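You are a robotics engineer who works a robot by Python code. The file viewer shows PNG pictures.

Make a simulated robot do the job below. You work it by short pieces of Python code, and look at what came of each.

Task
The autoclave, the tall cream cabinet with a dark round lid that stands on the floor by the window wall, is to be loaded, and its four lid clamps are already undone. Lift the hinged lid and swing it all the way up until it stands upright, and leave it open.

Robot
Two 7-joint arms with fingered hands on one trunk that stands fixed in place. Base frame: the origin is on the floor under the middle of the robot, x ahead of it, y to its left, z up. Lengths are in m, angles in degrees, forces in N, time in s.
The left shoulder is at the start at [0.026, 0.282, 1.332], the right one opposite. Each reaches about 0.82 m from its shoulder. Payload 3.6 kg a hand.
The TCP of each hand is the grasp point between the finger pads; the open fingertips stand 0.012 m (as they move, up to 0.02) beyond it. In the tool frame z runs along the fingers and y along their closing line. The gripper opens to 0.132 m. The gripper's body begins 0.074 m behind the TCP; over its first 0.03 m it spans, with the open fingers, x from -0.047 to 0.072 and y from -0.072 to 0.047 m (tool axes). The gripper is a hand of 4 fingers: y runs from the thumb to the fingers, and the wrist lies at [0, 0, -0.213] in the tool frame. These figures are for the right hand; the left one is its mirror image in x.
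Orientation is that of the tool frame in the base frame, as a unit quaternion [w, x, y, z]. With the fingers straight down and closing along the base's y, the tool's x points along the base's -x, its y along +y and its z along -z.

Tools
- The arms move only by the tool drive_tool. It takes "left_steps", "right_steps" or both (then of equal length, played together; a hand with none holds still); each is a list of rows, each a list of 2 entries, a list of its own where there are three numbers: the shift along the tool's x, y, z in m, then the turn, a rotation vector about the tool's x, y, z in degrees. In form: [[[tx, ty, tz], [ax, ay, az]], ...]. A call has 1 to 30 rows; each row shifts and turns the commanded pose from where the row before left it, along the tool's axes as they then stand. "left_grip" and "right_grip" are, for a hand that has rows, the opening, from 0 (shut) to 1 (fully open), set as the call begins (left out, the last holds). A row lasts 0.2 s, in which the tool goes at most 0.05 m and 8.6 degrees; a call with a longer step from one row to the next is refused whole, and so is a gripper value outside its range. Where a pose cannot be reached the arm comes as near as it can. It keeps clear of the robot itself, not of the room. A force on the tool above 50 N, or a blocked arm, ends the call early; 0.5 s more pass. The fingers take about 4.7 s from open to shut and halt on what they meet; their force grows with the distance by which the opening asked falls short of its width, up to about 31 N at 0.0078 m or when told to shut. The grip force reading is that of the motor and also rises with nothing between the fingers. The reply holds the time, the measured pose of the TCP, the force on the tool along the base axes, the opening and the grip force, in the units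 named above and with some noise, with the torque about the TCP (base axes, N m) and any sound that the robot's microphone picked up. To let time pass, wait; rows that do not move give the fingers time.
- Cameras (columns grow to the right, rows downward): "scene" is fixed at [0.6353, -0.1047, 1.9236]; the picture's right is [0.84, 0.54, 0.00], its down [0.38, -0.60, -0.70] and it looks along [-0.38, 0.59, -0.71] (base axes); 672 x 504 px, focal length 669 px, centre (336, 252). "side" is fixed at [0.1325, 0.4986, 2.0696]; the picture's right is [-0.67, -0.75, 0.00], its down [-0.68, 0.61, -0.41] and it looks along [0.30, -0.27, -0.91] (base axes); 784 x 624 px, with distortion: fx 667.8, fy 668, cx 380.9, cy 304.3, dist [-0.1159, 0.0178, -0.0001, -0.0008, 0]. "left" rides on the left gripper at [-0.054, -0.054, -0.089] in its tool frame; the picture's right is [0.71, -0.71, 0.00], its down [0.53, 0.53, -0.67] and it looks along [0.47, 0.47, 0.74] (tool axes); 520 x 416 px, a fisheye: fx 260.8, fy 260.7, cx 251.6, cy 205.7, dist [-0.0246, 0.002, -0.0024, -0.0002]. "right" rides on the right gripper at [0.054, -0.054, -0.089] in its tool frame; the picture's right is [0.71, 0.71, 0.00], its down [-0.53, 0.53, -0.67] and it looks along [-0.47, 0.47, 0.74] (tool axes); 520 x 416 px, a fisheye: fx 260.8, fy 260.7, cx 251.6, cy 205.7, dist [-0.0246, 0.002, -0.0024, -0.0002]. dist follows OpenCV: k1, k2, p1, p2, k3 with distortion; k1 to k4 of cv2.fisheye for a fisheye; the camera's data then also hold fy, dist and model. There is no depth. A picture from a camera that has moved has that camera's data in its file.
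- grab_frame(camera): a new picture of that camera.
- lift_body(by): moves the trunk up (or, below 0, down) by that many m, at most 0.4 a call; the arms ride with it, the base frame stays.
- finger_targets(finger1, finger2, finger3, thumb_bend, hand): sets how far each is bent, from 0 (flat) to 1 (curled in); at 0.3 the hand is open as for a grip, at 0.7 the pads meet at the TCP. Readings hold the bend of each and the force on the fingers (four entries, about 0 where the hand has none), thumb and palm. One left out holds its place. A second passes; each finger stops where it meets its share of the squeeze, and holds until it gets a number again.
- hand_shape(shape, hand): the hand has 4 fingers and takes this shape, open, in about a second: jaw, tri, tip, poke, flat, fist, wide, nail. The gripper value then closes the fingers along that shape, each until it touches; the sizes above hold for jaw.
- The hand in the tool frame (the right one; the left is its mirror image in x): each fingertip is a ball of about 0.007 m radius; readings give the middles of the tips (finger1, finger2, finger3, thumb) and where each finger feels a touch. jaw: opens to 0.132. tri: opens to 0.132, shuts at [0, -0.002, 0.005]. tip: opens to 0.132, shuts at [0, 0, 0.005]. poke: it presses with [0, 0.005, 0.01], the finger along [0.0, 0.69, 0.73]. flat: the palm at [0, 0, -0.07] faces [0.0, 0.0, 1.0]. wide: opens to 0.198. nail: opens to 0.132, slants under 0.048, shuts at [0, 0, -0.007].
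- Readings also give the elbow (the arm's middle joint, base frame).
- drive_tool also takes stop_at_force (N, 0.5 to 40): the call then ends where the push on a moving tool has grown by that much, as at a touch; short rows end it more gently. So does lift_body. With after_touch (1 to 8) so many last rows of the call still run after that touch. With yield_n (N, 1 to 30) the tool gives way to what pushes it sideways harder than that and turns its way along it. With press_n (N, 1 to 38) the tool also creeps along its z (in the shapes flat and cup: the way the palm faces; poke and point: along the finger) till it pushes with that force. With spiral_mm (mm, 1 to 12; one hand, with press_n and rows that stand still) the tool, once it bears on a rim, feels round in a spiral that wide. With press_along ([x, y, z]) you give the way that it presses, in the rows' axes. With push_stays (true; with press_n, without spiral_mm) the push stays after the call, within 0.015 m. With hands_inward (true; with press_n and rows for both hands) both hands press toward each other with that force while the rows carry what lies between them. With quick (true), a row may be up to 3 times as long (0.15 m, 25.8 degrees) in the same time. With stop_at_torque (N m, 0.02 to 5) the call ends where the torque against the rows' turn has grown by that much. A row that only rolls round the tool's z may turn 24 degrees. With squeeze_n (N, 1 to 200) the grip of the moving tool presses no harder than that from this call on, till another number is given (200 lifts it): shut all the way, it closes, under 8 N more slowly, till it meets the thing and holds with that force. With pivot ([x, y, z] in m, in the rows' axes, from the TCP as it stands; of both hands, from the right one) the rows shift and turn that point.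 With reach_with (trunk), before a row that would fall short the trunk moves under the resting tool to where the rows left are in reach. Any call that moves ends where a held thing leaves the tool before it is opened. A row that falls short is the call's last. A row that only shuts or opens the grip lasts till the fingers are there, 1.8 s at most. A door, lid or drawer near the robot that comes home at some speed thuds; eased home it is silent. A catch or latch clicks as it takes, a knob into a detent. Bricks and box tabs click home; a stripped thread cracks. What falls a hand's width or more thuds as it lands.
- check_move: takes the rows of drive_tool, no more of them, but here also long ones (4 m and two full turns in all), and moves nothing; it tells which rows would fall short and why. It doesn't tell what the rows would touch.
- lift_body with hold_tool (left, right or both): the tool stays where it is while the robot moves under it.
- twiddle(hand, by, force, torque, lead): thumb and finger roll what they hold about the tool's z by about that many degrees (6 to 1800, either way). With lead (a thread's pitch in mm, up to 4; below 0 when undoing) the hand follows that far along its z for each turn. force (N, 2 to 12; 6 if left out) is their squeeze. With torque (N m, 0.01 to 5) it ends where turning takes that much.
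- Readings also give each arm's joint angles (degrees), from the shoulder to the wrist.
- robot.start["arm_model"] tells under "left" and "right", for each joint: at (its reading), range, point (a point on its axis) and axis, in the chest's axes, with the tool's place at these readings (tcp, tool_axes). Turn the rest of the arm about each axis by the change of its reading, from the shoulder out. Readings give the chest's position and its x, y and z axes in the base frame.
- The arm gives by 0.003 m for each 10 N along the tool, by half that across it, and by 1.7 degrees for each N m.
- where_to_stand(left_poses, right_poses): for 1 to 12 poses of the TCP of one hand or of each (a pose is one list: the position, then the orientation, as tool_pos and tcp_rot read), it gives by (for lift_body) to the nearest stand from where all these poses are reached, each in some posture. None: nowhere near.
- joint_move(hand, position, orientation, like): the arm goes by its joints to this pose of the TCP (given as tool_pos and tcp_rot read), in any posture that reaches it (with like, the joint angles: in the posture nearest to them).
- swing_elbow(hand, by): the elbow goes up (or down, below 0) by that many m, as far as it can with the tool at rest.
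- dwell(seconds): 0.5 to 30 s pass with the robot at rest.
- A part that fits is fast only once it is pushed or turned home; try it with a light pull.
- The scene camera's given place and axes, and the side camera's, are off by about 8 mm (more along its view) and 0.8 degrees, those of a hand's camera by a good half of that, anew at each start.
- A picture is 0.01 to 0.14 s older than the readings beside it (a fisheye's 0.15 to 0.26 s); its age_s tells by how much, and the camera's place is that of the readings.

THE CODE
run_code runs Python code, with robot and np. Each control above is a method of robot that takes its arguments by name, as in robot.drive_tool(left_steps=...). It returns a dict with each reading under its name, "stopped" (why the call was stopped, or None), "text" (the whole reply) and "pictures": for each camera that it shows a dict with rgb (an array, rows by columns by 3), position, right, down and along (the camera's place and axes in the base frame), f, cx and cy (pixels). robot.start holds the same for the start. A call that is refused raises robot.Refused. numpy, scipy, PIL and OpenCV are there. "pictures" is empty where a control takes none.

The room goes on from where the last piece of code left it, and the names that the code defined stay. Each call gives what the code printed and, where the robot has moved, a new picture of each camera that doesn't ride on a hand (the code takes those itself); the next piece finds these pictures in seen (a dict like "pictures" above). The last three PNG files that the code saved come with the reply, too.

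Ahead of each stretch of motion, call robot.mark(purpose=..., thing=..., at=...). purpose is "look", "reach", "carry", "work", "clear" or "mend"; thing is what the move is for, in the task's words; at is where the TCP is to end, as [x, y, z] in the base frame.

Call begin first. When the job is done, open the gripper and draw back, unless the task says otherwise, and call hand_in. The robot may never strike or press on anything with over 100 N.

Request:
begin()

```text
The code runs in /workdir/runs/start0.
time_s: 0.0
left_tool_pos: [0.238, 0.3437, 1.4365]
left_tcp_rot: [0.001, 0.0, 1.0, 0.0]
left_wrist_force: [-0.1, -0.4, -0.2]
left_wrist_torque: [0.0, 0.01, 0.04]
left_width: 0.1318
left_grasp_force: 0.0
left_shape: jaw
left_bend: [0.3, 0.3, 0.3, 0.3]
left_finger forces: [0.0, 0.0, 0.1, 0.1, 0.1, 0.0]
left_fingertips: [[-0.0727, -0.0004, 0.0053], [-0.0002, 0.0732, 0.0058], [0.0724, -0.0009, 0.0054], [-0.0003, -0.0732, 0.005]]
left_joint angles: [16.0, 133.5, 24.2, 111.5, -32.7, 103.8, -52.2]
left_elbow: [0.0107, 0.5006, 1.5571]
right_tool_pos: [0.2865, 0.0487, 1.5003]
right_tcp_rot: [0.0, 0.0, 1.0, 0.0]
right_wrist_force: [-0.5, -0.1, -0.5]
right_wrist_torque: [0.0, 0.02, -0.01]
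right_width: 0.1318
right_grasp_force: 0.1
right_shape: jaw
right_bend: [0.3, 0.3, 0.3, 0.3]
right_finger forces: [0.1, 0.1, 0.0, 0.0, 0.0, 0.1]
right_fingertips: [[0.072, -0.0002, 0.0053], [0.0002, 0.0721, 0.0049], [-0.0716, 0.0008, 0.005], [-0.0001, -0.0735, 0.0053]]
right_joint angles: [132.7, 21.3, -58.1, 65.1, 126.4, -115.2, -1.6]
right_elbow: [0.2554, -0.2041, 1.5755]
trunk travel left (down, up): [-0.607, 0.068]
chest position: [0.0005, -0.0002, 1.3291]
chest axes: [[1.0, 0.0, -0.0017], [0.0, 1.0, -0.0001], [0.0017, 0.0001, 1.0]]
at 0 s; pictures: scene, side
```

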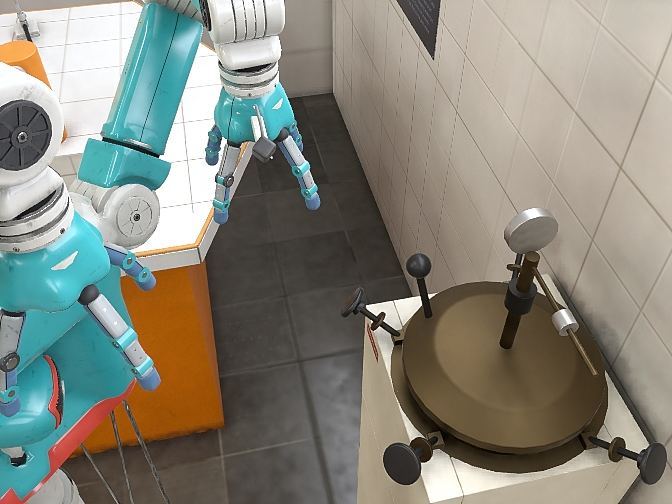

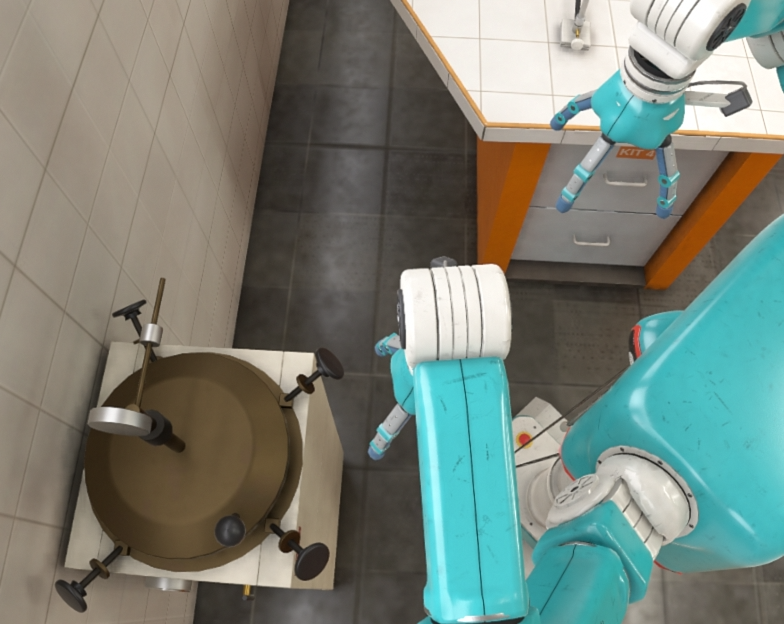

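```python
from PIL import Image
import cv2
print(robot.start.keys())
P=robot.start['pictures']
for k,v in P.items():
    print(k,{a:(b if a!='rgb' else b.shape) for a,b in v.items()})
print(robot.start['arm_model'])
def crop(rgb,box,s,name):
    im=Image.fromarray(rgb).crop(box); im=im.resize((int(im.width*s),int(im.height*s)),Image.LANCZOS); im.save(name)
crop(P['scene']['rgb'],(320,180,672,504),3,'a.png')
crop(P['side']['rgb'],(30,260,380,624),3,'b.png')
```

```text
dict_keys(['stopped', 'text', 'time_s', 'left_tool_pos', 'left_tcp_rot', 'left_wrist_force', 'left_wrist_torque', 'left_width', 'left_grasp_force', 'left_shape', 'left_bend', 'left_finger forces', 'left_fingertips', 'left_joint angles', 'left_elbow', 'right_tool_pos', 'right_tcp_rot', 'right_wrist_force', 'right_wrist_torque', 'right_width', 'right_grasp_force', 'right_shape', 'right_bend', 'right_finger forces', 'right_fingertips', 'right_joint angles', 'right_elbow', 'trunk travel left (down, up)', 'chest position', 'chest axes', 'pictures', 'arm_model'])
scene {'position': array([ 0.6353, -0.1047,  1.9236]), 'right': array([0.8428, 0.5383, 0.    ]), 'down': array([ 0.3841, -0.6014, -0.7006]), 'along': array([-0.3771,  0.5904, -0.7136]), 'f': 669.0, 'cx': 336.0, 'cy': 252.0, 'age_s': 0.04, 'rgb': (504, 672, 3)}
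right {'position': array([ 0.2339, -0.0071,  1.5893]), 'right': array([-0.707 ,  0.7072, -0.0012]), 'down': array([0.5258, 0.5269, 0.6677]), 'along': array([ 0.4728,  0.4715, -0.7445]), 'f': 260.8, 'cx': 251.6, 'cy': 205.7, 'fy': 260.7, 'dist': array([-0.0246,  0.002 , -0.0024, -0.0002]), 'model': 'fisheye', 'age_s': 0.245, 'rgb': (416, 520, 3)}
left {'position': array([0.2921, 0.2913, 1.5258]), 'right': array([-7.076e-01, -7.066e-01,  5.000e-04]), 'down': array([-0.5253,  0.5265,  0.6685]), 'along': array([-0.4726,  0.4728, -0.7437]), 'f': 260.8, 'cx': 251.6, 'cy': 205.7, 'fy': 260.7, 'dist': array([-0.0246,  0.002 , -0.0024, -0.0002]), 'model': 'fisheye', 'age_s': 0.203, 'rgb': (416, 520, 3)}
side {'position': array([0.1325, 0.4986, 2.0696]), 'right': array([-0.6665, -0.7455,  0.    ]), 'down': array([-0.6807,  0.6085, -0.4079]), 'along': array([ 0.3041, -0.2719, -0.913 ]), 'f': 667.8, 'cx': 380.9, 'cy': 304.3, 'fy': 668.0, 'dist': array([-1.159e-01,  1.780e-02, -1.000e-04, -8.000e-04,  0.000e+00]), 'model': 'radial', 'age_s': 0.045, 'rgb': (624, 784, 3)}
{'left': {'at': [15.97, 133.48, 24.17, 111.51, -32.74, 103.85, -52.17], 'range': [[-66.0, 170.0], [-23.0, 147.0], [-147.0, 147.0], [2.0, 144.0], [-164.0, 164.0], [-115.0, 115.0], [-172.0, 172.0]], 'point': [[0.0193, 0.2145, 0.0015], [0.0248, 0.2823, 0.0023], [0.0134, 0.3507, 0.0651], [0.0093, 0.5, 0.2271], [0.085, 0.4612, 0.2731], [0.2351, 0.3447, 0.3203], [0.2352, 0.3447, 0.2653]], 'axis': [[0.0002, -0.9553, -0.2956], [0.9613, -0.0813, 0.2634], [0.1222, -0.7306, -0.6717], [0.6189, 0.5852, -0.5239], [-0.7667, 0.5951, -0.2409], [0.613, 0.7901, 0.0011], [-0.002, 0.0001, 1.0]], 'slides': [False, False, False, False, False, False, False], 'tcp': [0.2355, 0.3446, 0.1074], 'tool_axes': [[-1.0, -0.0004, -0.002], [-0.0004, 1.0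, -0.0001], [0.002, -0.0001, -1.0]]}, 'right': {'at': [132.7, 21.27, -58.11, 65.05, 126.39, -115.23, -1.59], 'range': [[-66.0, 170.0], [-23.0, 147.0], [-147.0, 147.0], [2.0, 144.0], [-164.0, 164.0], [-115.0, 115.0], [-172.0, 172.0]], 'point': [[0.0193, -0.2147, 0.0015], [0.0341, -0.2727, 0.0337], [0.1026, -0.2604, 0.0962], [0.2535, -0.2043, 0.2467], [0.279, -0.129, 0.3017], [0.2838, 0.0481, 0.3852], [0.2839, 0.0481, 0.3302]], 'axis': [[-0.0002, -0.9554, 0.2955], [0.6785, -0.2171, -0.7017], [0.7327, 0.1318, 0.6677], [-0.6039, -0.3266, 0.7271], [0.0244, 0.9042, 0.4264], [0.9996, -0.0278, 0.0017], [0.0017, 0.0001, -1.0]], 'slides': [False, False, False, False, False, False, False], 'tcp': [0.2841, 0.0481, 0.1723], 'tool_axes': [[-1.0, 0.0001, -0.0017], [0.0001, 1.0, 0.0001], [0.0017, 0.0001, -1.0]]}}
at 0 s; pictures: a.png, b.png
```

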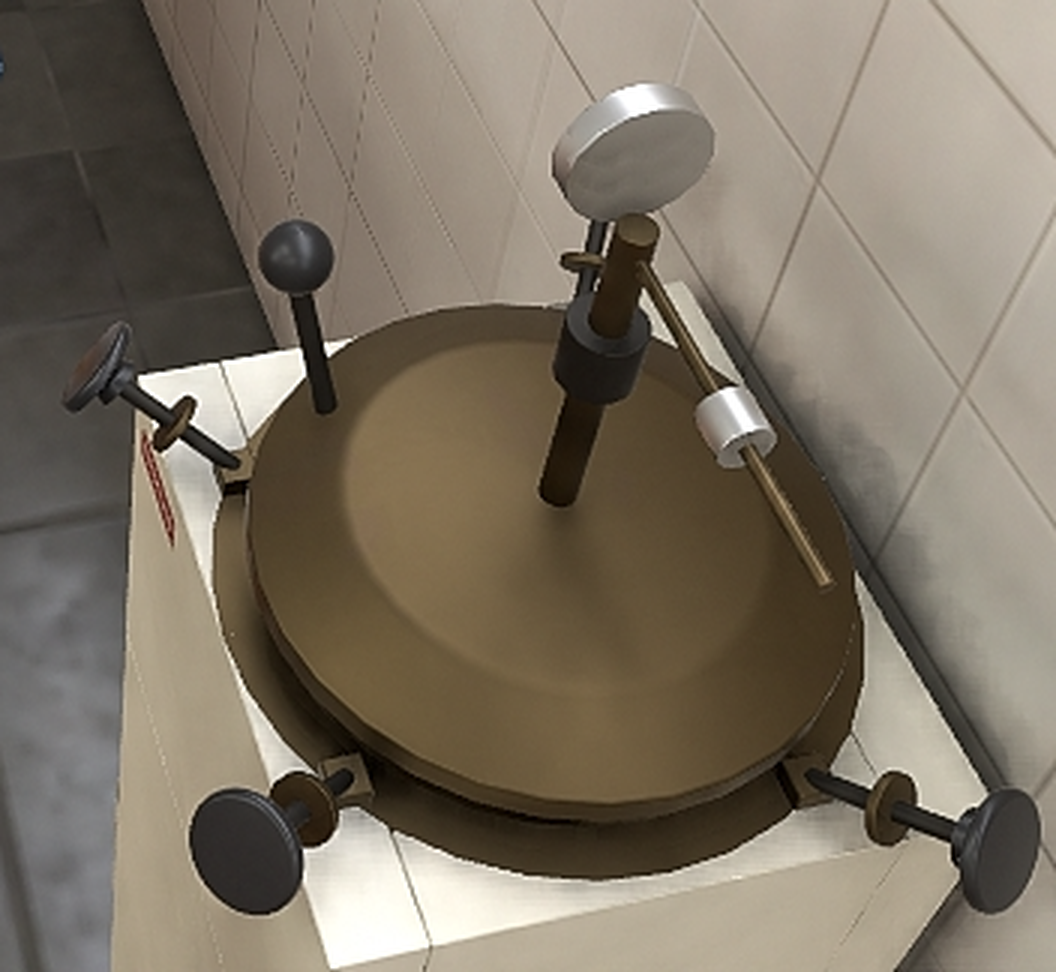

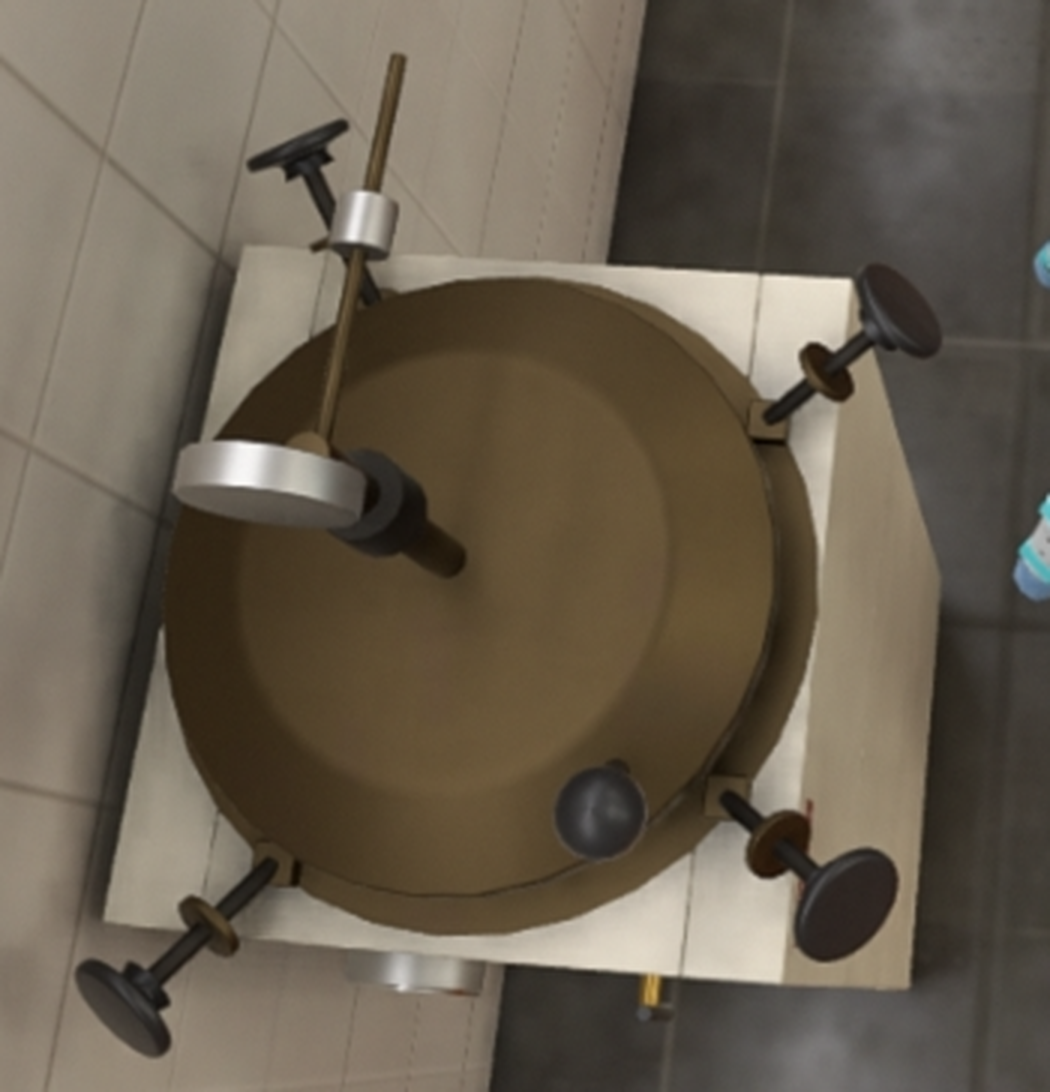

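```python
def ray(c,uv):
    uv=np.array(uv,float)
    K=np.array([[c['f'],0,c['cx']],[0,c.get('fy',c['f']),c['cy']],[0,0,1]])
    if c.get('model')=='fisheye':
        p=cv2.fisheye.undistortPoints(uv.reshape(1,1,2),K,np.array(c['dist']).reshape(4,1)).ravel()
    elif 'dist' in c:
        p=cv2.undistortPoints(uv.reshape(1,1,2),K,np.array(c['dist'])).ravel()
    else: p=np.array([(uv[0]-c['cx'])/c['f'],(uv[1]-c['cy'])/c['f']])
    d=p[0]*np.array(c['right'])+p[1]*np.array(c['down'])+np.array(c['along'])
    return np.array(c['position']),d/np.linalg.norm(d)
def proj(c,X):
    X=np.atleast_2d(X)-np.array(c['position'])
    Q=np.stack([X@c['right'],X@c['down'],X@c['along']],1)
    K=np.array([[c['f'],0,c['cx']],[0,c.get('fy',c['f']),c['cy']],[0,0,1]])
    if c.get('model')=='fisheye':
        return cv2.fisheye.projectPoints(Q.reshape(-1,1,3),np.zeros(3),np.zeros(3),K,np.array(c['dist']).reshape(4,1))[0].reshape(-1,2)
    return cv2.projectPoints(Q.reshape(-1,1,3),np.zeros(3),np.zeros(3),K,np.array(c.get('dist',np.zeros(5))))[0].reshape(-1,2)
def tri(*obs):
    A=np.zeros((3,3));b=np.zeros(3);rs=[]
    for c,uv in obs:
        o,d=ray(c,uv);M=np.eye(3)-np.outer(d,d);A+=M;b+=M@o;rs.append((o,M))
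    X=np.linalg.solve(A,b)
    return X,[float(np.linalg.norm(M@(X-o))) for o,M in rs]
def onz(c,uv,z):
    o,d=ray(c,uv);return o+d*(z-o[2])/d[2]
S=P['scene'];D=P['side']
sa=lambda x,y:(320+(x+.5)/3-.5,180+(y+.5)/3-.5)
sb=lambda x,y:(30+(x+.5)/3-.5,260+(y+.5)/3-.5)
np.set_printoptions(precision=4,suppress=True)
pts={'knob':((296,257),(601,812)),'stem base':((558,497),(450,562)),'lever tip':((826,583),(398,58)),'weight':((736,427),(364,224)),
'gauge':((634,152),(270,483)),'clampA':((97,367),(846,903)),'clampB':((246,852),(900,310)),'clampC':((1000,850),(298,143)),
'cornerA':((135,377),(782,982)),'cornerB':((331,967),(853,279)),'cornerD':((682,283),(104,920)),'cornerC':((990,815),(245,246)),
'blockA':((235,462),(727,797)),'blockB':((345,778),(768,418)),'blockC':((812,775),(375,300)),'knobbase':((325,408),(615,768))}
for k,(a,b) in pts.items():
    print(k,*tri((S,sa(*a)),(D,sb(*b))))
crop(P['left']['rgb'],(0,0,520,416),2,'a.png')
crop(P['right']['rgb'],(0,0,520,416),2,'b.png')
```

```text
knob [0.338  0.601  1.1217] [0.006235976093134496, 0.006235976093134467]
stem base [0.5103 0.5935 1.0359] [0.006665438175178594, 0.006665438175178543]
lever tip [0.6482 0.4555 1.2357] [0.0037107154123183833, 0.00371071541231835]
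weight [0.5899 0.515  1.2343] [0.004149352596004978, 0.004149352596005023]
gauge [0.4978 0.6089 1.2769] [0.0042635263774798695, 0.004263526377479895]
clampA [0.244  0.5467 1.0231] [0.007330628169687362, 0.007330628169687428]
clampB [0.4637 0.3255 1.0252] [0.007307791373031018, 0.007307791373031118]
clampC [0.7692 0.5195 1.0293] [0.0040427773271401535, 0.004042777327140244]
cornerA [0.2414 0.5996 0.9591] [0.006635816880499799, 0.00663581688049974]
cornerB [0.5161 0.3237 0.965 ] [0.007879231736327279, 0.00787923173632726]
cornerD [0.5023 0.8591 0.9595] [0.005607412689975439, 0.0056074126899755715]
cornerC [0.7707 0.5818 0.9664] [0.0026386577671796167, 0.0026386577671795404]
blockA [0.3315 0.5613 0.9774] [0.007261320469760314, 0.0072613204697602775]
blockB [0.4789 0.4138 0.9756] [0.006402003713790893, 0.006402003713790653]
blockC [0.6833 0.5417 0.9826] [0.005046602752268252, 0.005046602752268395]
knobbase [0.3715 0.5924 1.0221] [0.0059048985218133, 0.005904898521813365]
at 0 s; pictures: a.png, b.png
```

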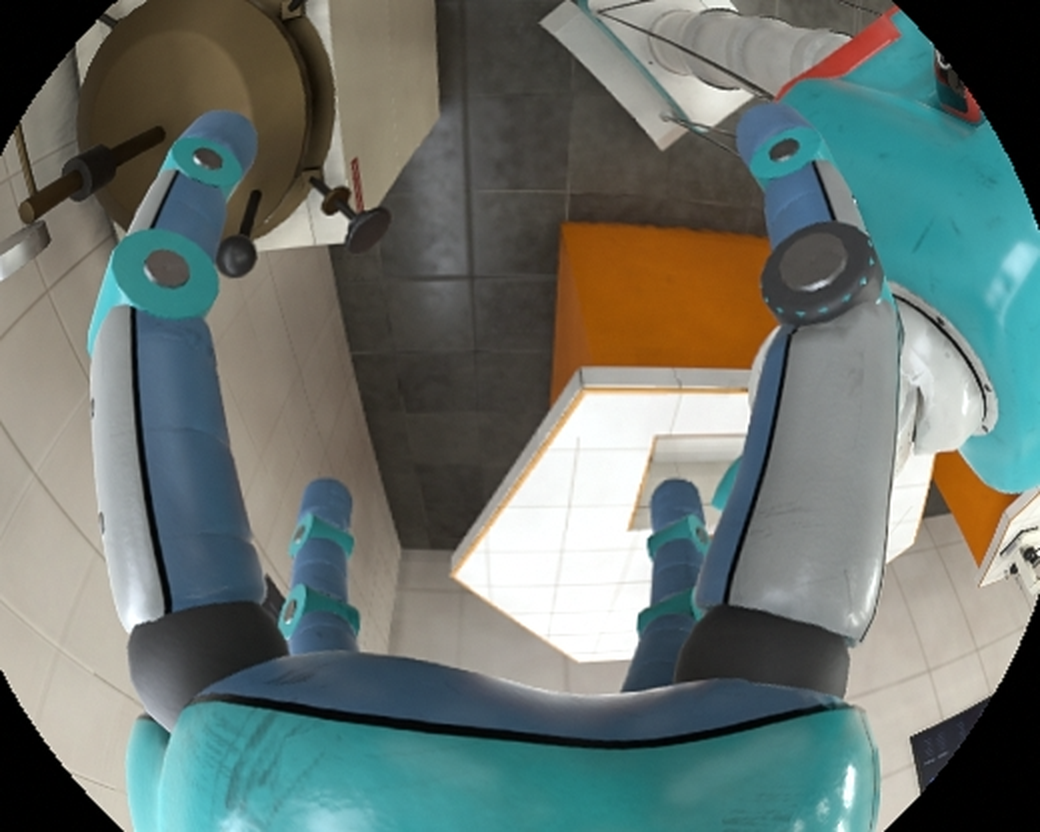

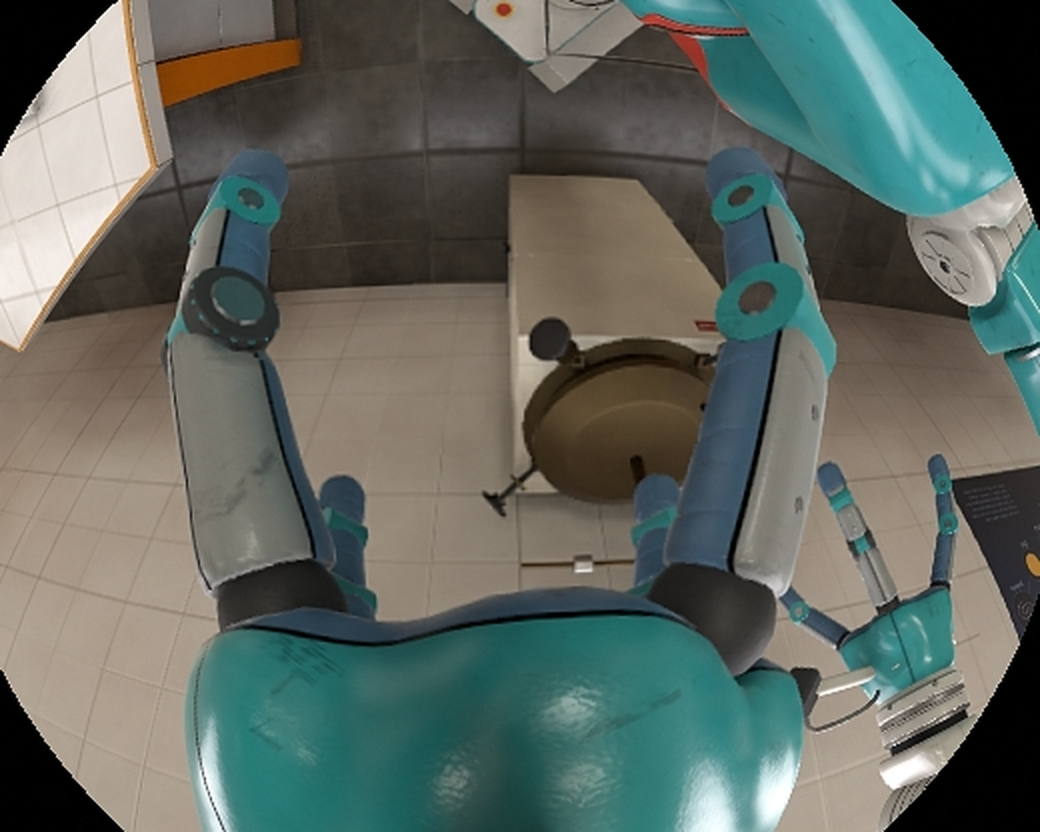

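```python
def avg(cam,n=6):
    ims=[]
    for i in range(n):
        r=robot.grab_frame(camera=cam); c=r['pictures'][cam]; ims.append(c['rgb'].astype(float))
    c=dict(c); c['rgb']=np.mean(ims,0).round().astype(np.uint8); return c
S=avg('scene');D=avg('side');R0=avg('right');L0=avg('left')
g=lambda a,gm=0.55:(255*(a/255.)**gm).astype(np.uint8)
crop(g(S['rgb']),(400,380,640,504),5,'a.png')
crop(g(R0['rgb']),(235,150,385,300),7,'b.png')
crop(g(D['rgb']),(90,300,330,460),5,'c.png')
```

```text
at 0 s; pictures: a.png, b.png, c.png
```

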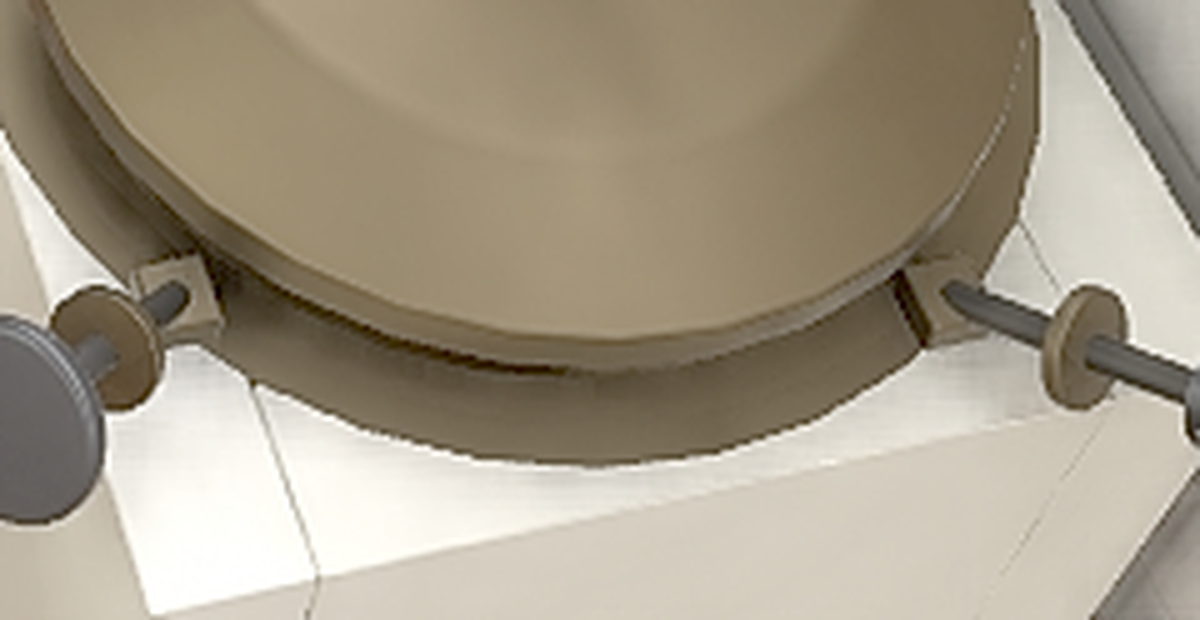

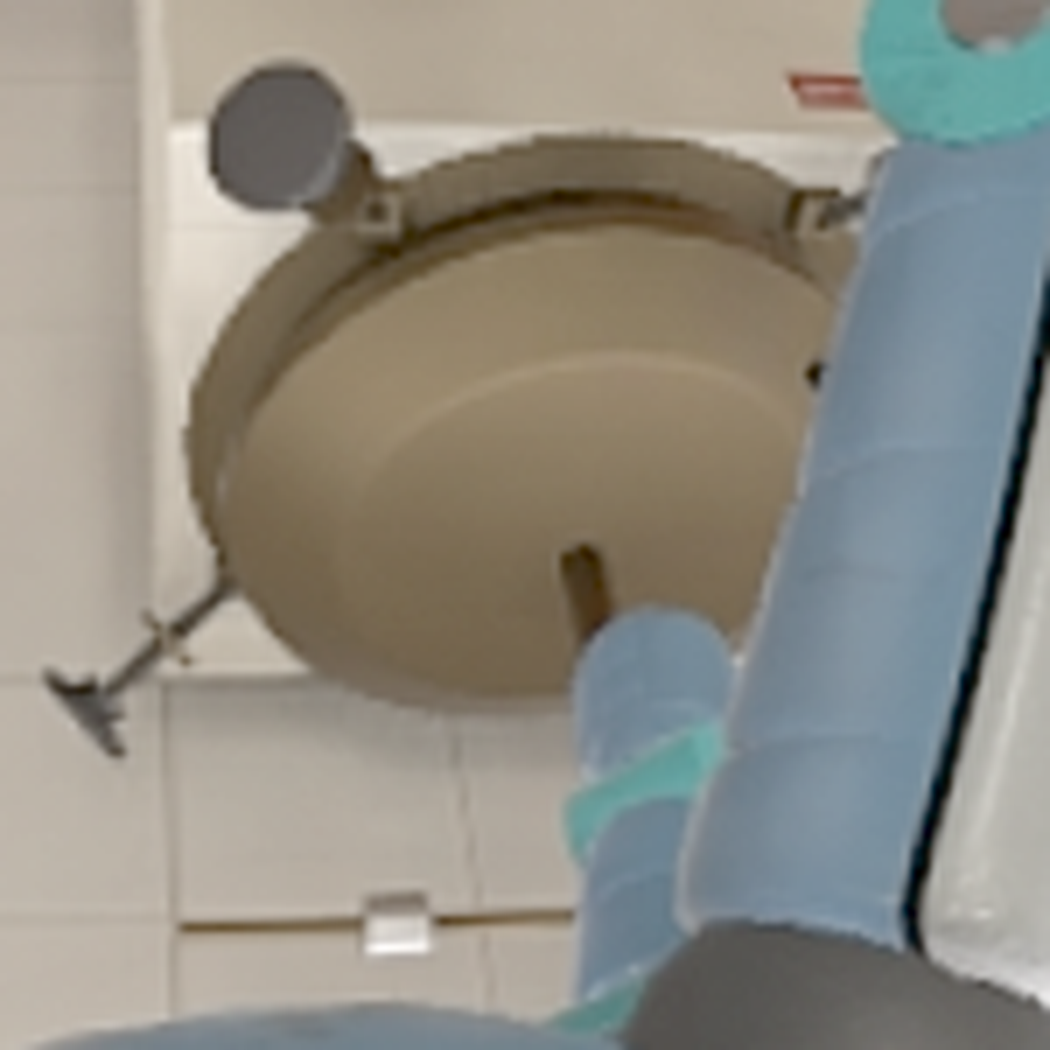

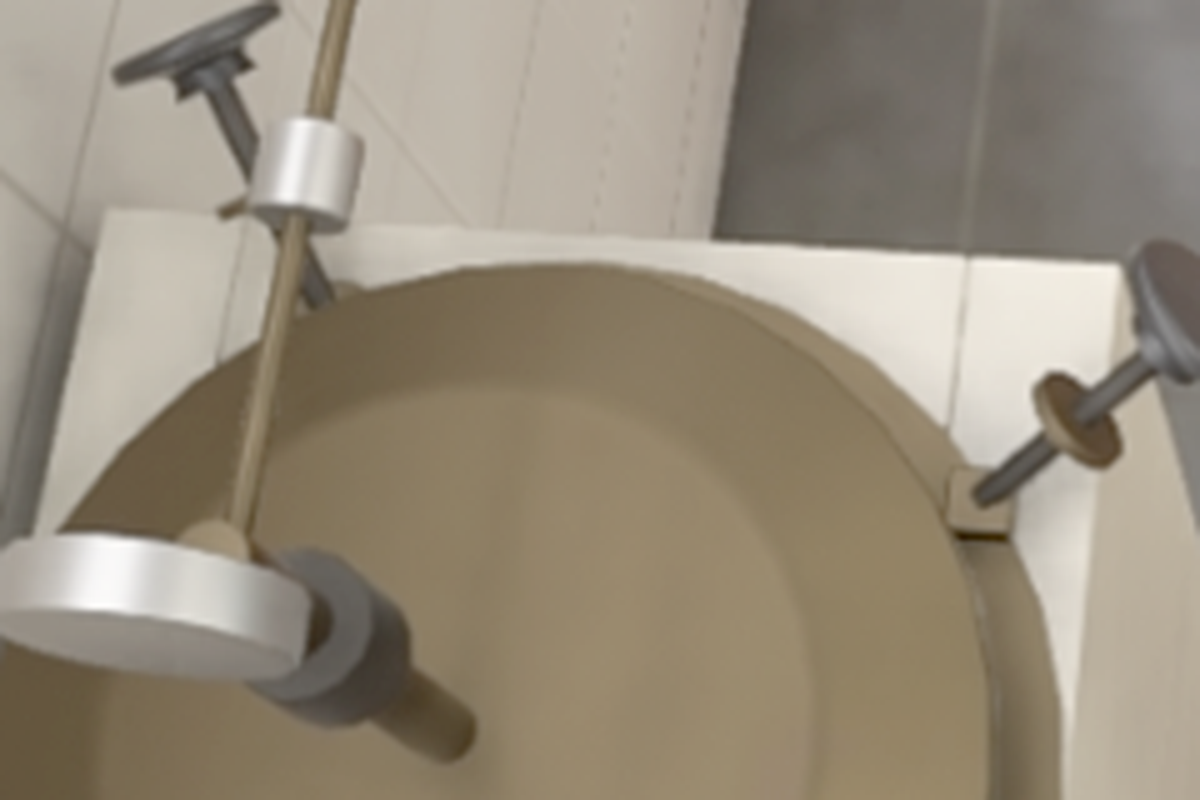

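```python
for uv in [(234,345),(290,2),(196,622)]: 
    p=onz(D,uv,0);print('wall floor side',p,p[:2]@[.7071,.7071])
for uv in [(333,93),(411,293)]: 
    p=onz(S,uv,0);print('wall floor scene',p,p[:2]@[.7071,.7071])
print('CD',np.array([.771,.582])@[.7071,.7071])
crop(g(L0['rgb'],.7),(0,0,220,160),5,'a.png')
crop(g(S['rgb'],.7),(330,200,570,380),5,'b.png')
crop(g(D['rgb'],.7),(110,444,350,624),5,'c.png')
```

```text
wall floor side [1.0367 0.3448 0.    ] 0.9768676779876804
wall floor side [ 2.1731 -0.7903  0.    ] 0.9778057653136062
wall floor side [0.4289 0.9481 0.    ] 0.9736766351951865
wall floor scene [-1.0249  2.4653 -0.    ] 1.0184980321563923
wall floor scene [-0.0234  1.4562  0.    ] 1.0131084206210426
CD 0.9567062999999999
at 0 s; pictures: a.png, b.png, c.png
```

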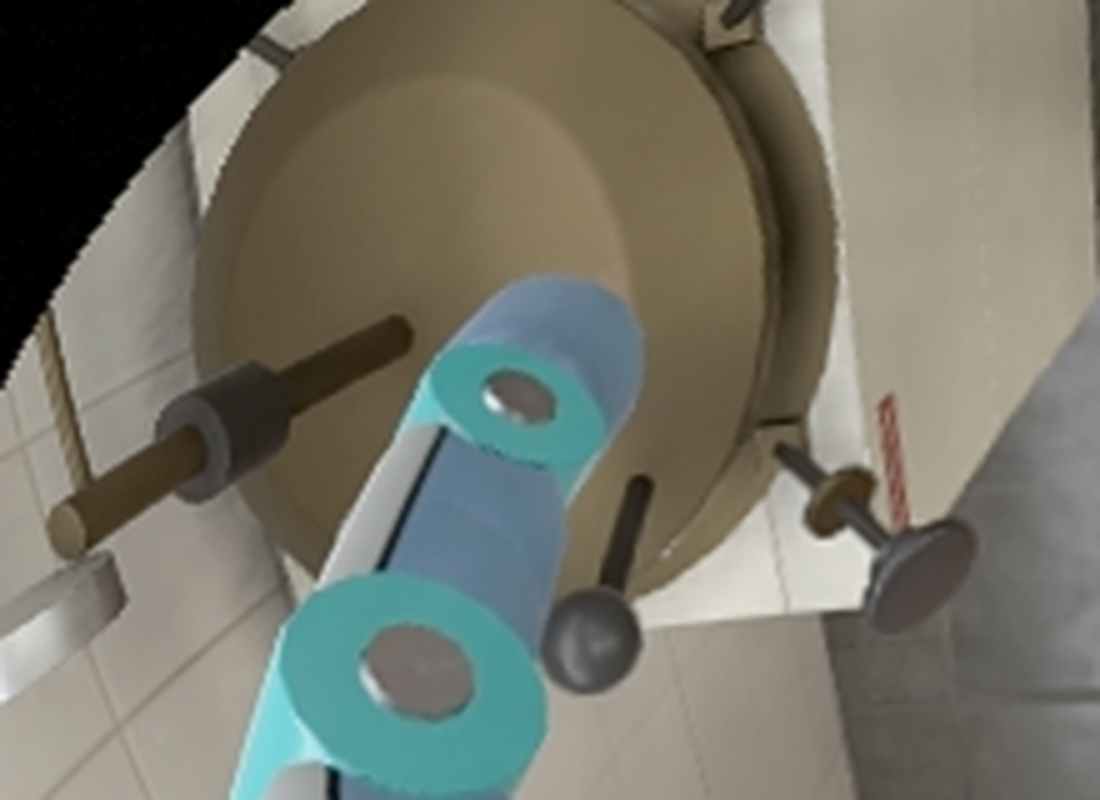

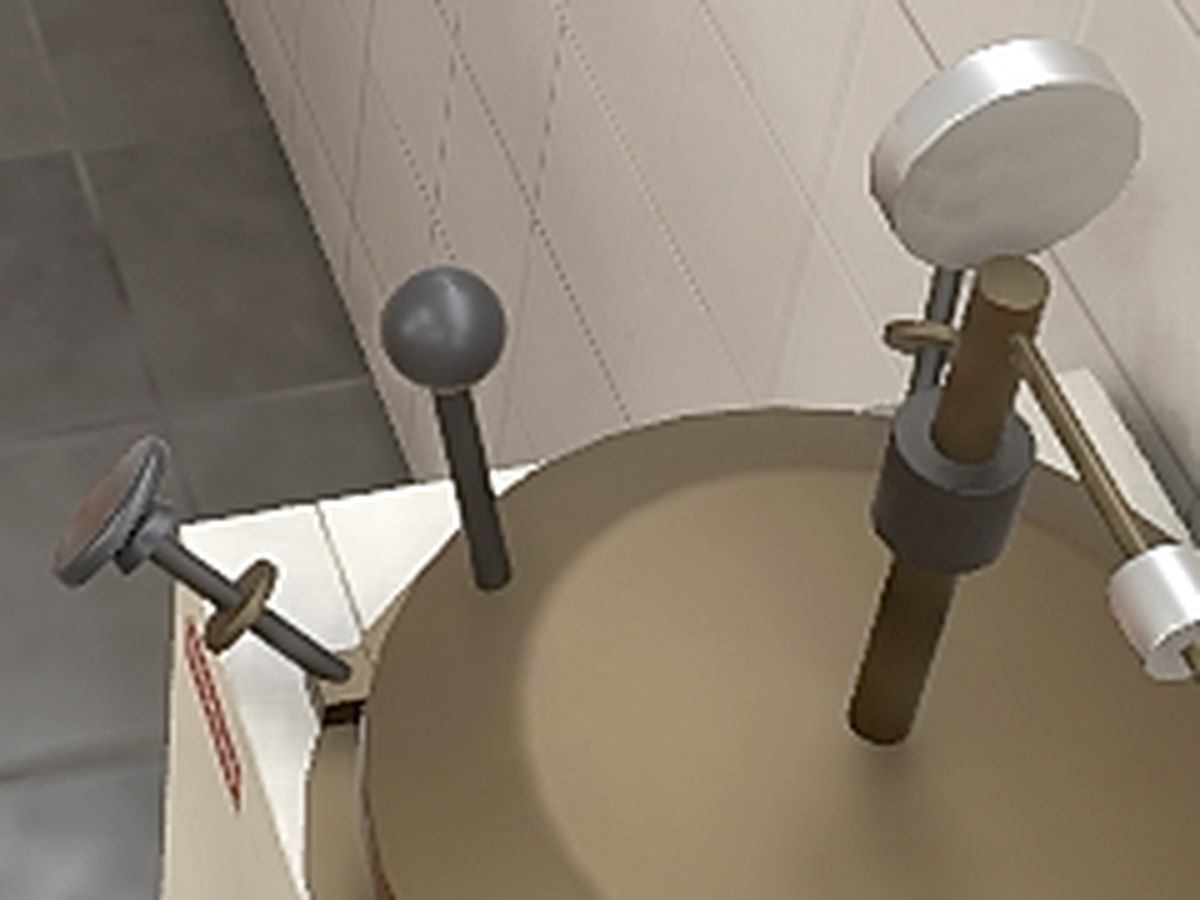

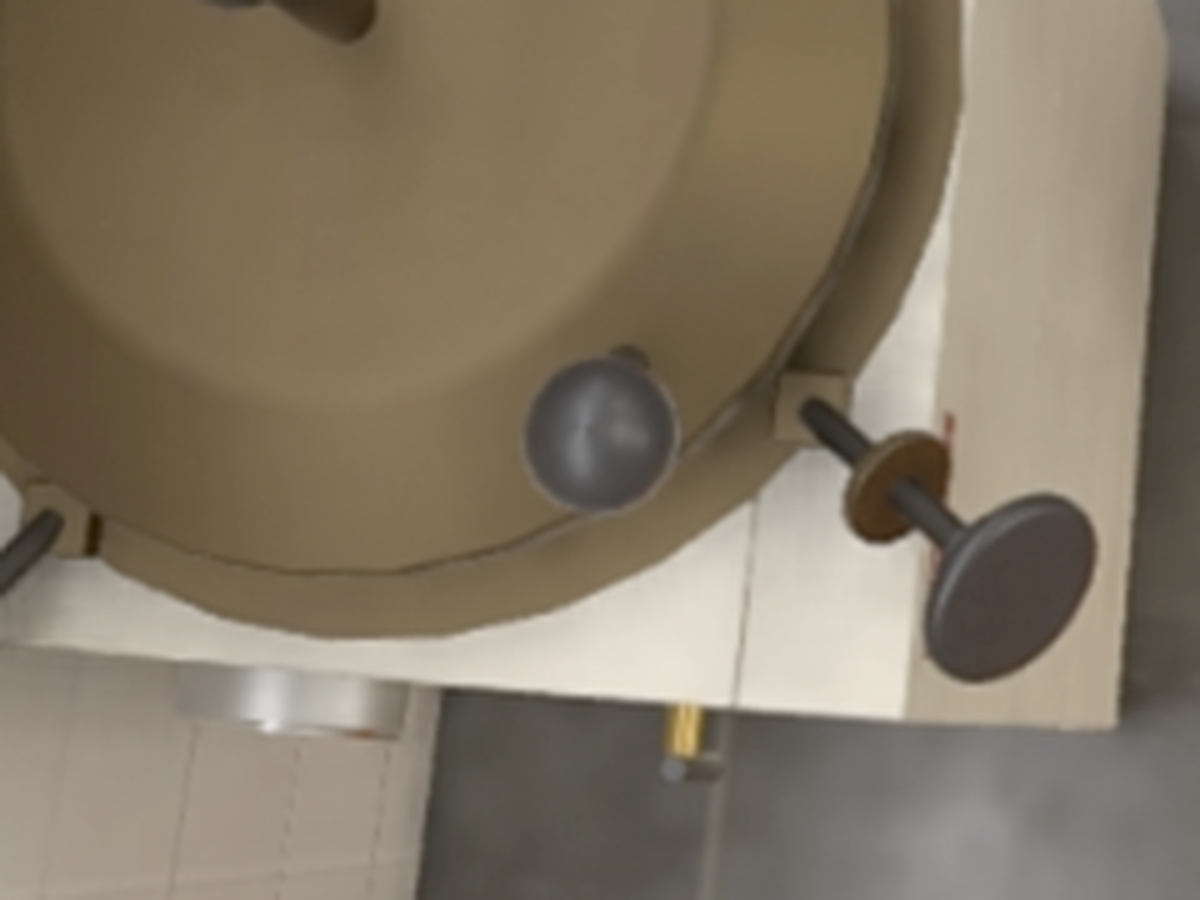

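```python
from scipy.spatial.transform import Rotation as Ro
from scipy.optimize import least_squares
def cz(x0,y0,s): return lambda x,y:(x0+(x+.5)/s-.5,y0+(y+.5)/s-.5)
la=cz(0,0,5); ra=cz(235,150,7); r2=cz(0,0,2); s5=cz(330,200,5); d5=cz(110,444,5)
obs={k:{'S':sa(*a),'D':sb(*b)} for k,(a,b) in pts.items() if k not in('cornerC','blockC','cornerA')}
obs['knob']={'S':s5(444,328),'D':d5(601,436),'L':la(591,640)}
obs['stem base']['L']=la(398,333); obs['stem base']['R']=ra(581,558)
obs['clampA']['L']=la(920,577)
obs['clampB']['R']=ra(279,136)
obs['weight']['R']=ra(398,923)
obs['lever tip']['R']=ra(181,927)
obs['blockA']={'S':s5(342,670),'D':d5(810,408),'L':la(781,449),'R':ra(826,213)}
obs['blockB']['R']=ra(377,212)
obs['knobbase']['L']=la(640,482)
obs['stemtop']={'S':s5(1011,282),'L':la(66,530),'D':sb(309,450)}
obs['cornerB']['R']=ra(168,124)
obs['footA']={'D':sb(909,988),'R':r2(640,180)}
obs['footB']={'D':sb(941,578),'R':r2(510,175),'L':r2(439,116)}
cams={'S':S,'D':D,'L':L0,'R':R0}
def Rq(q): return Ro.from_quat([q[1],q[2],q[3],q[0]])
def tips(r,h): return np.array(r[h+'_tool_pos'])+Rq(r[h+'_tcp_rot']).apply(np.array(r[h+'_fingertips']))
for h in('left','right'):
    print(h,proj(S,tips(robot.start,h)),proj(D,tips(robot.start,h)))
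def adj(c,p):
    c=dict(c);r=Ro.from_rotvec(p[3:])
    c['position']=c['position']+p[:3]
    for k in('right','down','along'):c[k]=r.apply(c[k])
    return c
names=list(obs)
X0=np.array([tri(*[(cams[c],uv) for c,uv in obs[n].items()])[0] for n in names])
known=[]
def res(x):
    cs={k:adj(cams[k],x[6*i:6*i+6]) for i,k in enumerate('SDLR')}
    X=x[24:].reshape(-1,3);r=[]
    for i,k in enumerate('SDLR'):
        m=1 if k in'SD' else .55
        r+=list(x[6*i:6*i+3]/(.006*m))+list(x[6*i+3:6*i+6]/(np.radians(.55)*m))
    for n,Xi in zip(names,X):
        for c,uv in obs[n].items(): r+=list((proj(cs[c],Xi)[0]-uv)/.8)
        if n.startswith('foot'): r.append(Xi[2]/.03)
    for c,Xi,uv in known: r+=list((proj(cs[c],Xi)[0]-uv)/2.)
    return np.array(r)
sol=least_squares(res,np.r_[np.zeros(24),X0.ravel()],loss='soft_l1')
print(sol.x[:24].reshape(4,6),sol.cost)
for n,X in zip(names,sol.x[24:].reshape(-1,3)):print(n,X)
crop(S['rgb'],(180,110,340,240),6,'a.png')
crop(D['rgb'],(530,90,700,230),6,'b.png')
```

```text
left [[306.6311 207.3848]
 [291.4604 152.0862]
 [205.2463 163.9218]
 [213.1872 221.1014]] [[377.9482 348.0827]
 [370.929  449.0369]
 [478.8701 453.478 ]
 [478.7607 352.9493]]
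right [[  7.8988 308.0693]
 [133.3544 287.5791]
 [134.9579 386.6239]
 [-10.3964 415.3293]] [[653.6708 211.6575]
 [556.4588 205.8774]
 [550.3003 127.2794]
 [642.5989 132.1001]]
[[ 0.0038 -0.0129  0.0107 -0.0149 -0.0078 -0.0015]
 [ 0.006  -0.0008 -0.0068  0.0051 -0.0005  0.003 ]
 [-0.0033  0.0014 -0.0061  0.0025 -0.0013  0.0014]
 [ 0.0001  0.0006  0.003   0.0007  0.0024 -0.0007]] 95.78166021117507
knob [0.3438 0.6051 1.0922]
stem base [0.5224 0.5983 1.0026]
lever tip [0.6622 0.4578 1.21  ]
weight [0.6017 0.5183 1.2095]
gauge [0.5067 0.6129 1.2554]
clampA [0.2475 0.5484 0.9883]
clampB [0.4737 0.3225 0.9895]
clampC [0.791  0.5246 0.9906]
cornerB [0.5288 0.3206 0.9243]
cornerD [0.5146 0.8734 0.918 ]
blockA [0.3378 0.5645 0.9385]
blockB [0.4899 0.4134 0.9368]
knobbase [0.3791 0.5964 0.9869]
stemtop [0.521  0.5958 1.2261]
footA [0.2446 0.5987 0.0306]
footB [0.5262 0.3181 0.0176]
at 0 s; pictures: a.png, b.png
```

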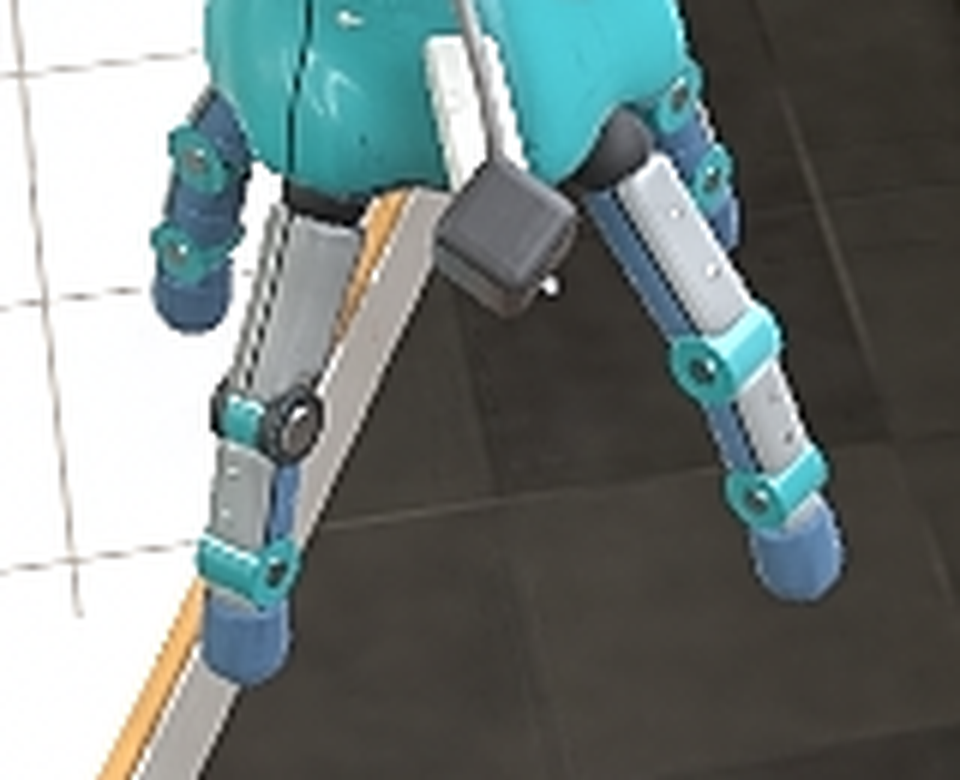

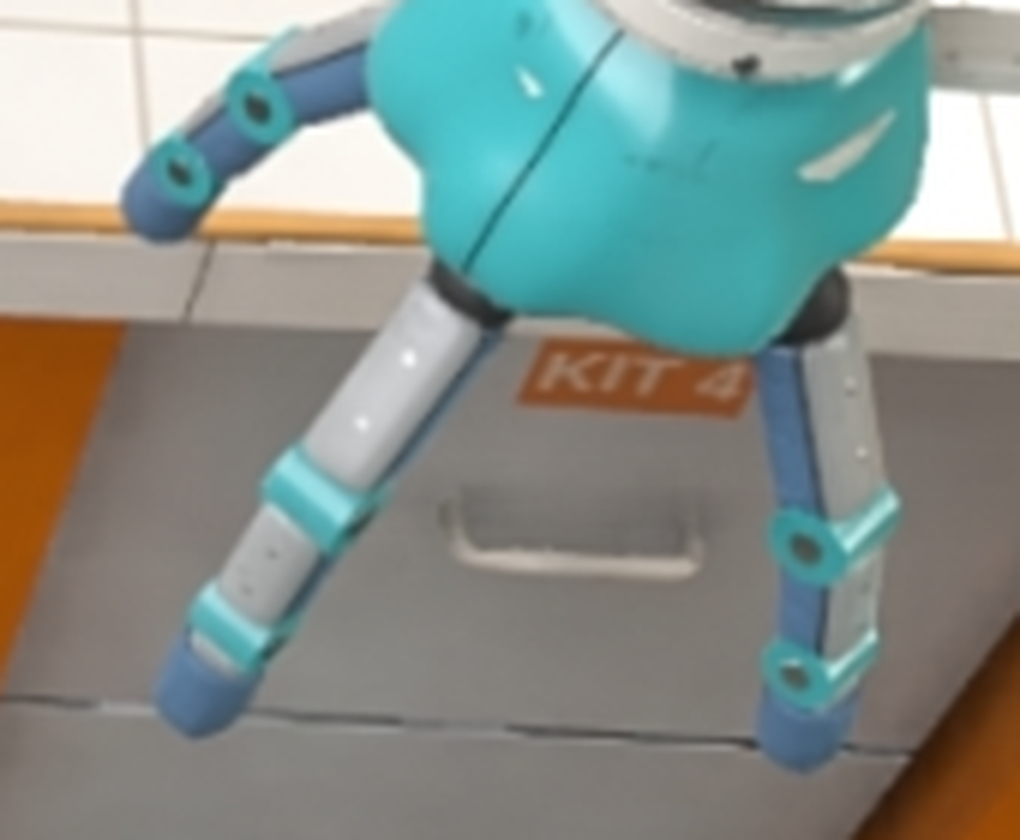

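```python
s6=cz(180,110,6);d6=cz(530,90,6)
nom={'right':np.array([[.0727,0,.0053],[0,.0727,.0053],[-.0727,0,.0053],[0,-.0727,.0053]])}
nom['left']=nom['right']*[-1,1,1]
def tipsn(r,h): return np.array(r[h+'_tool_pos'])+Rq(r[h+'_tcp_rot']).apply(nom[h])
TL=tipsn(robot.start,'left');TR=tipsn(robot.start,'right')
known=[('S',TL[0],s6(798,560)),('S',TL[2],s6(191,295)),('S',TL[3],s6(246,641)),
('D',TR[0],d6(803,726)),('D',TR[1],d6(200,693)),('D',TR[2],d6(161,203)),('D',TL[1],(376,452)),('S',TR[2],(149,380)),
('L',TL[0],r2(222,145)),('L',TL[3],r2(772,138)),('L',TL[1],r2(327,503)),('L',TL[2],r2(676,503)),
('R',TR[0],r2(741,182)),('R',TR[3],r2(254,184)),('R',TR[1],r2(657,498)),('R',TR[2],r2(341,499))]
sol=least_squares(res,np.r_[np.zeros(24),X0.ravel()],loss='soft_l1')
print(sol.x[:24].reshape(4,6),sol.cost)
G=dict(zip(names,sol.x[24:].reshape(-1,3)))
cs={k:adj(cams[k],sol.x[6*i:6*i+6]) for i,k in enumerate('SDLR')}
for n in names:print(n,G[n],{c:(proj(cs[c],G[n])[0]-uv).round(1).tolist() for c,uv in obs[n].items()})
for c,X,uv in known: print(c,(proj(cs[c],X)[0]-uv).round(1))
for c,w in(('S',125/5),('D',152/5)): print('ball dia',w/668*((G['knob']-cs[c]['position'])@cs[c]['along']))
```

```text
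[[-0.0003 -0.0074  0.0131 -0.0166 -0.0044 -0.0024]
 [ 0.0064 -0.0028 -0.0055  0.0067  0.0026  0.0032]
 [-0.0089  0.0047 -0.0035  0.0018 -0.0031 -0.0024]
 [-0.003   0.0017  0.0075  0.0025  0.0038  0.0002]] 100.26709617099522
knob [0.3396 0.6039 1.1005] {'S': [-0.2, 0.1], 'D': [-0.1, -0.1], 'L': [0.0, 0.1]}
stem base [0.5166 0.5972 1.0107] {'S': [-0.2, -0.3], 'D': [-0.9, -0.7], 'L': [0.8, 0.1], 'R': [-0.1, -0.9]}
lever tip [0.6559 0.4576 1.2166] {'S': [0.0, 0.3], 'D': [0.1, 0.1], 'R': [0.4, 0.6]}
weight [0.5959 0.5176 1.2163] {'S': [-0.1, 0.1], 'D': [-0.0, 0.2], 'R': [-0.4, 0.5]}
gauge [0.5018 0.6114 1.2622] {'S': [-0.0, 0.0], 'D': [-0.0, -0.0]}
clampA [0.2438 0.5477 0.9979] {'S': [-0.2, 0.2], 'D': [-0.1, -0.1], 'L': [-0.0, 0.2]}
clampB [0.468  0.3235 0.9979] {'S': [-0.1, -0.0], 'D': [-0.1, -0.0], 'R': [-0.1, -0.0]}
clampC [0.7833 0.5242 0.9975] {'S': [0.2, -0.1], 'D': [0.2, 0.1]}
cornerB [0.5226 0.3216 0.9329] {'S': [-0.3, 0.2], 'D': [-0.4, -0.2], 'R': [0.5, -0.1]}
cornerD [0.509  0.8708 0.9258] {'S': [0.2, -0.1], 'D': [0.2, 0.1]}
blockA [0.3333 0.5637 0.9479] {'S': [-0.1, 0.4], 'D': [0.2, 0.1], 'L': [-0.1, 0.5], 'R': [-0.3, 1.2]}
blockB [0.484  0.4137 0.9454] {'S': [0.3, -0.0], 'D': [0.3, 0.0], 'R': [0.2, -0.1]}
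knobbase [0.3744 0.5953 0.9957] {'S': [0.4, 0.1], 'D': [0.3, -0.1], 'L': [0.2, 0.4]}
stemtop [0.5159 0.5947 1.2323] {'S': [-0.0, -0.3], 'L': [-0.2, -1.1], 'D': [-0.0, 0.3]}
footA [0.2382 0.5994 0.0434] {'D': [-0.1, 0.1], 'R': [-0.3, -0.2]}
footB [0.5189 0.3202 0.0255] {'D': [0.1, 0.3], 'R': [0.4, -1.1], 'L': [-1.9, -63.7]}
S [-0.3 -1.6]
S [ 0.6 -0.4]
S [ 0.  -0.9]
D [-0.7  0.4]
D [ 0.3 -0.2]
D [0.8 0.4]
D [ 0.2 -1.9]
S [0.1 0.4]
L [-0.1  0.1]
L [0.6 1.5]
L [-0.5 -1. ]
L [-0.7 -1. ]
R [-0.  -0.2]
R [ 0.  -0.1]
R [0.4 0.2]
R [-0. -0.]
ball dia 0.042330350338550725
ball dia 0.041610871977832836
at 0 s; pictures: none, as the robot has not moved
```

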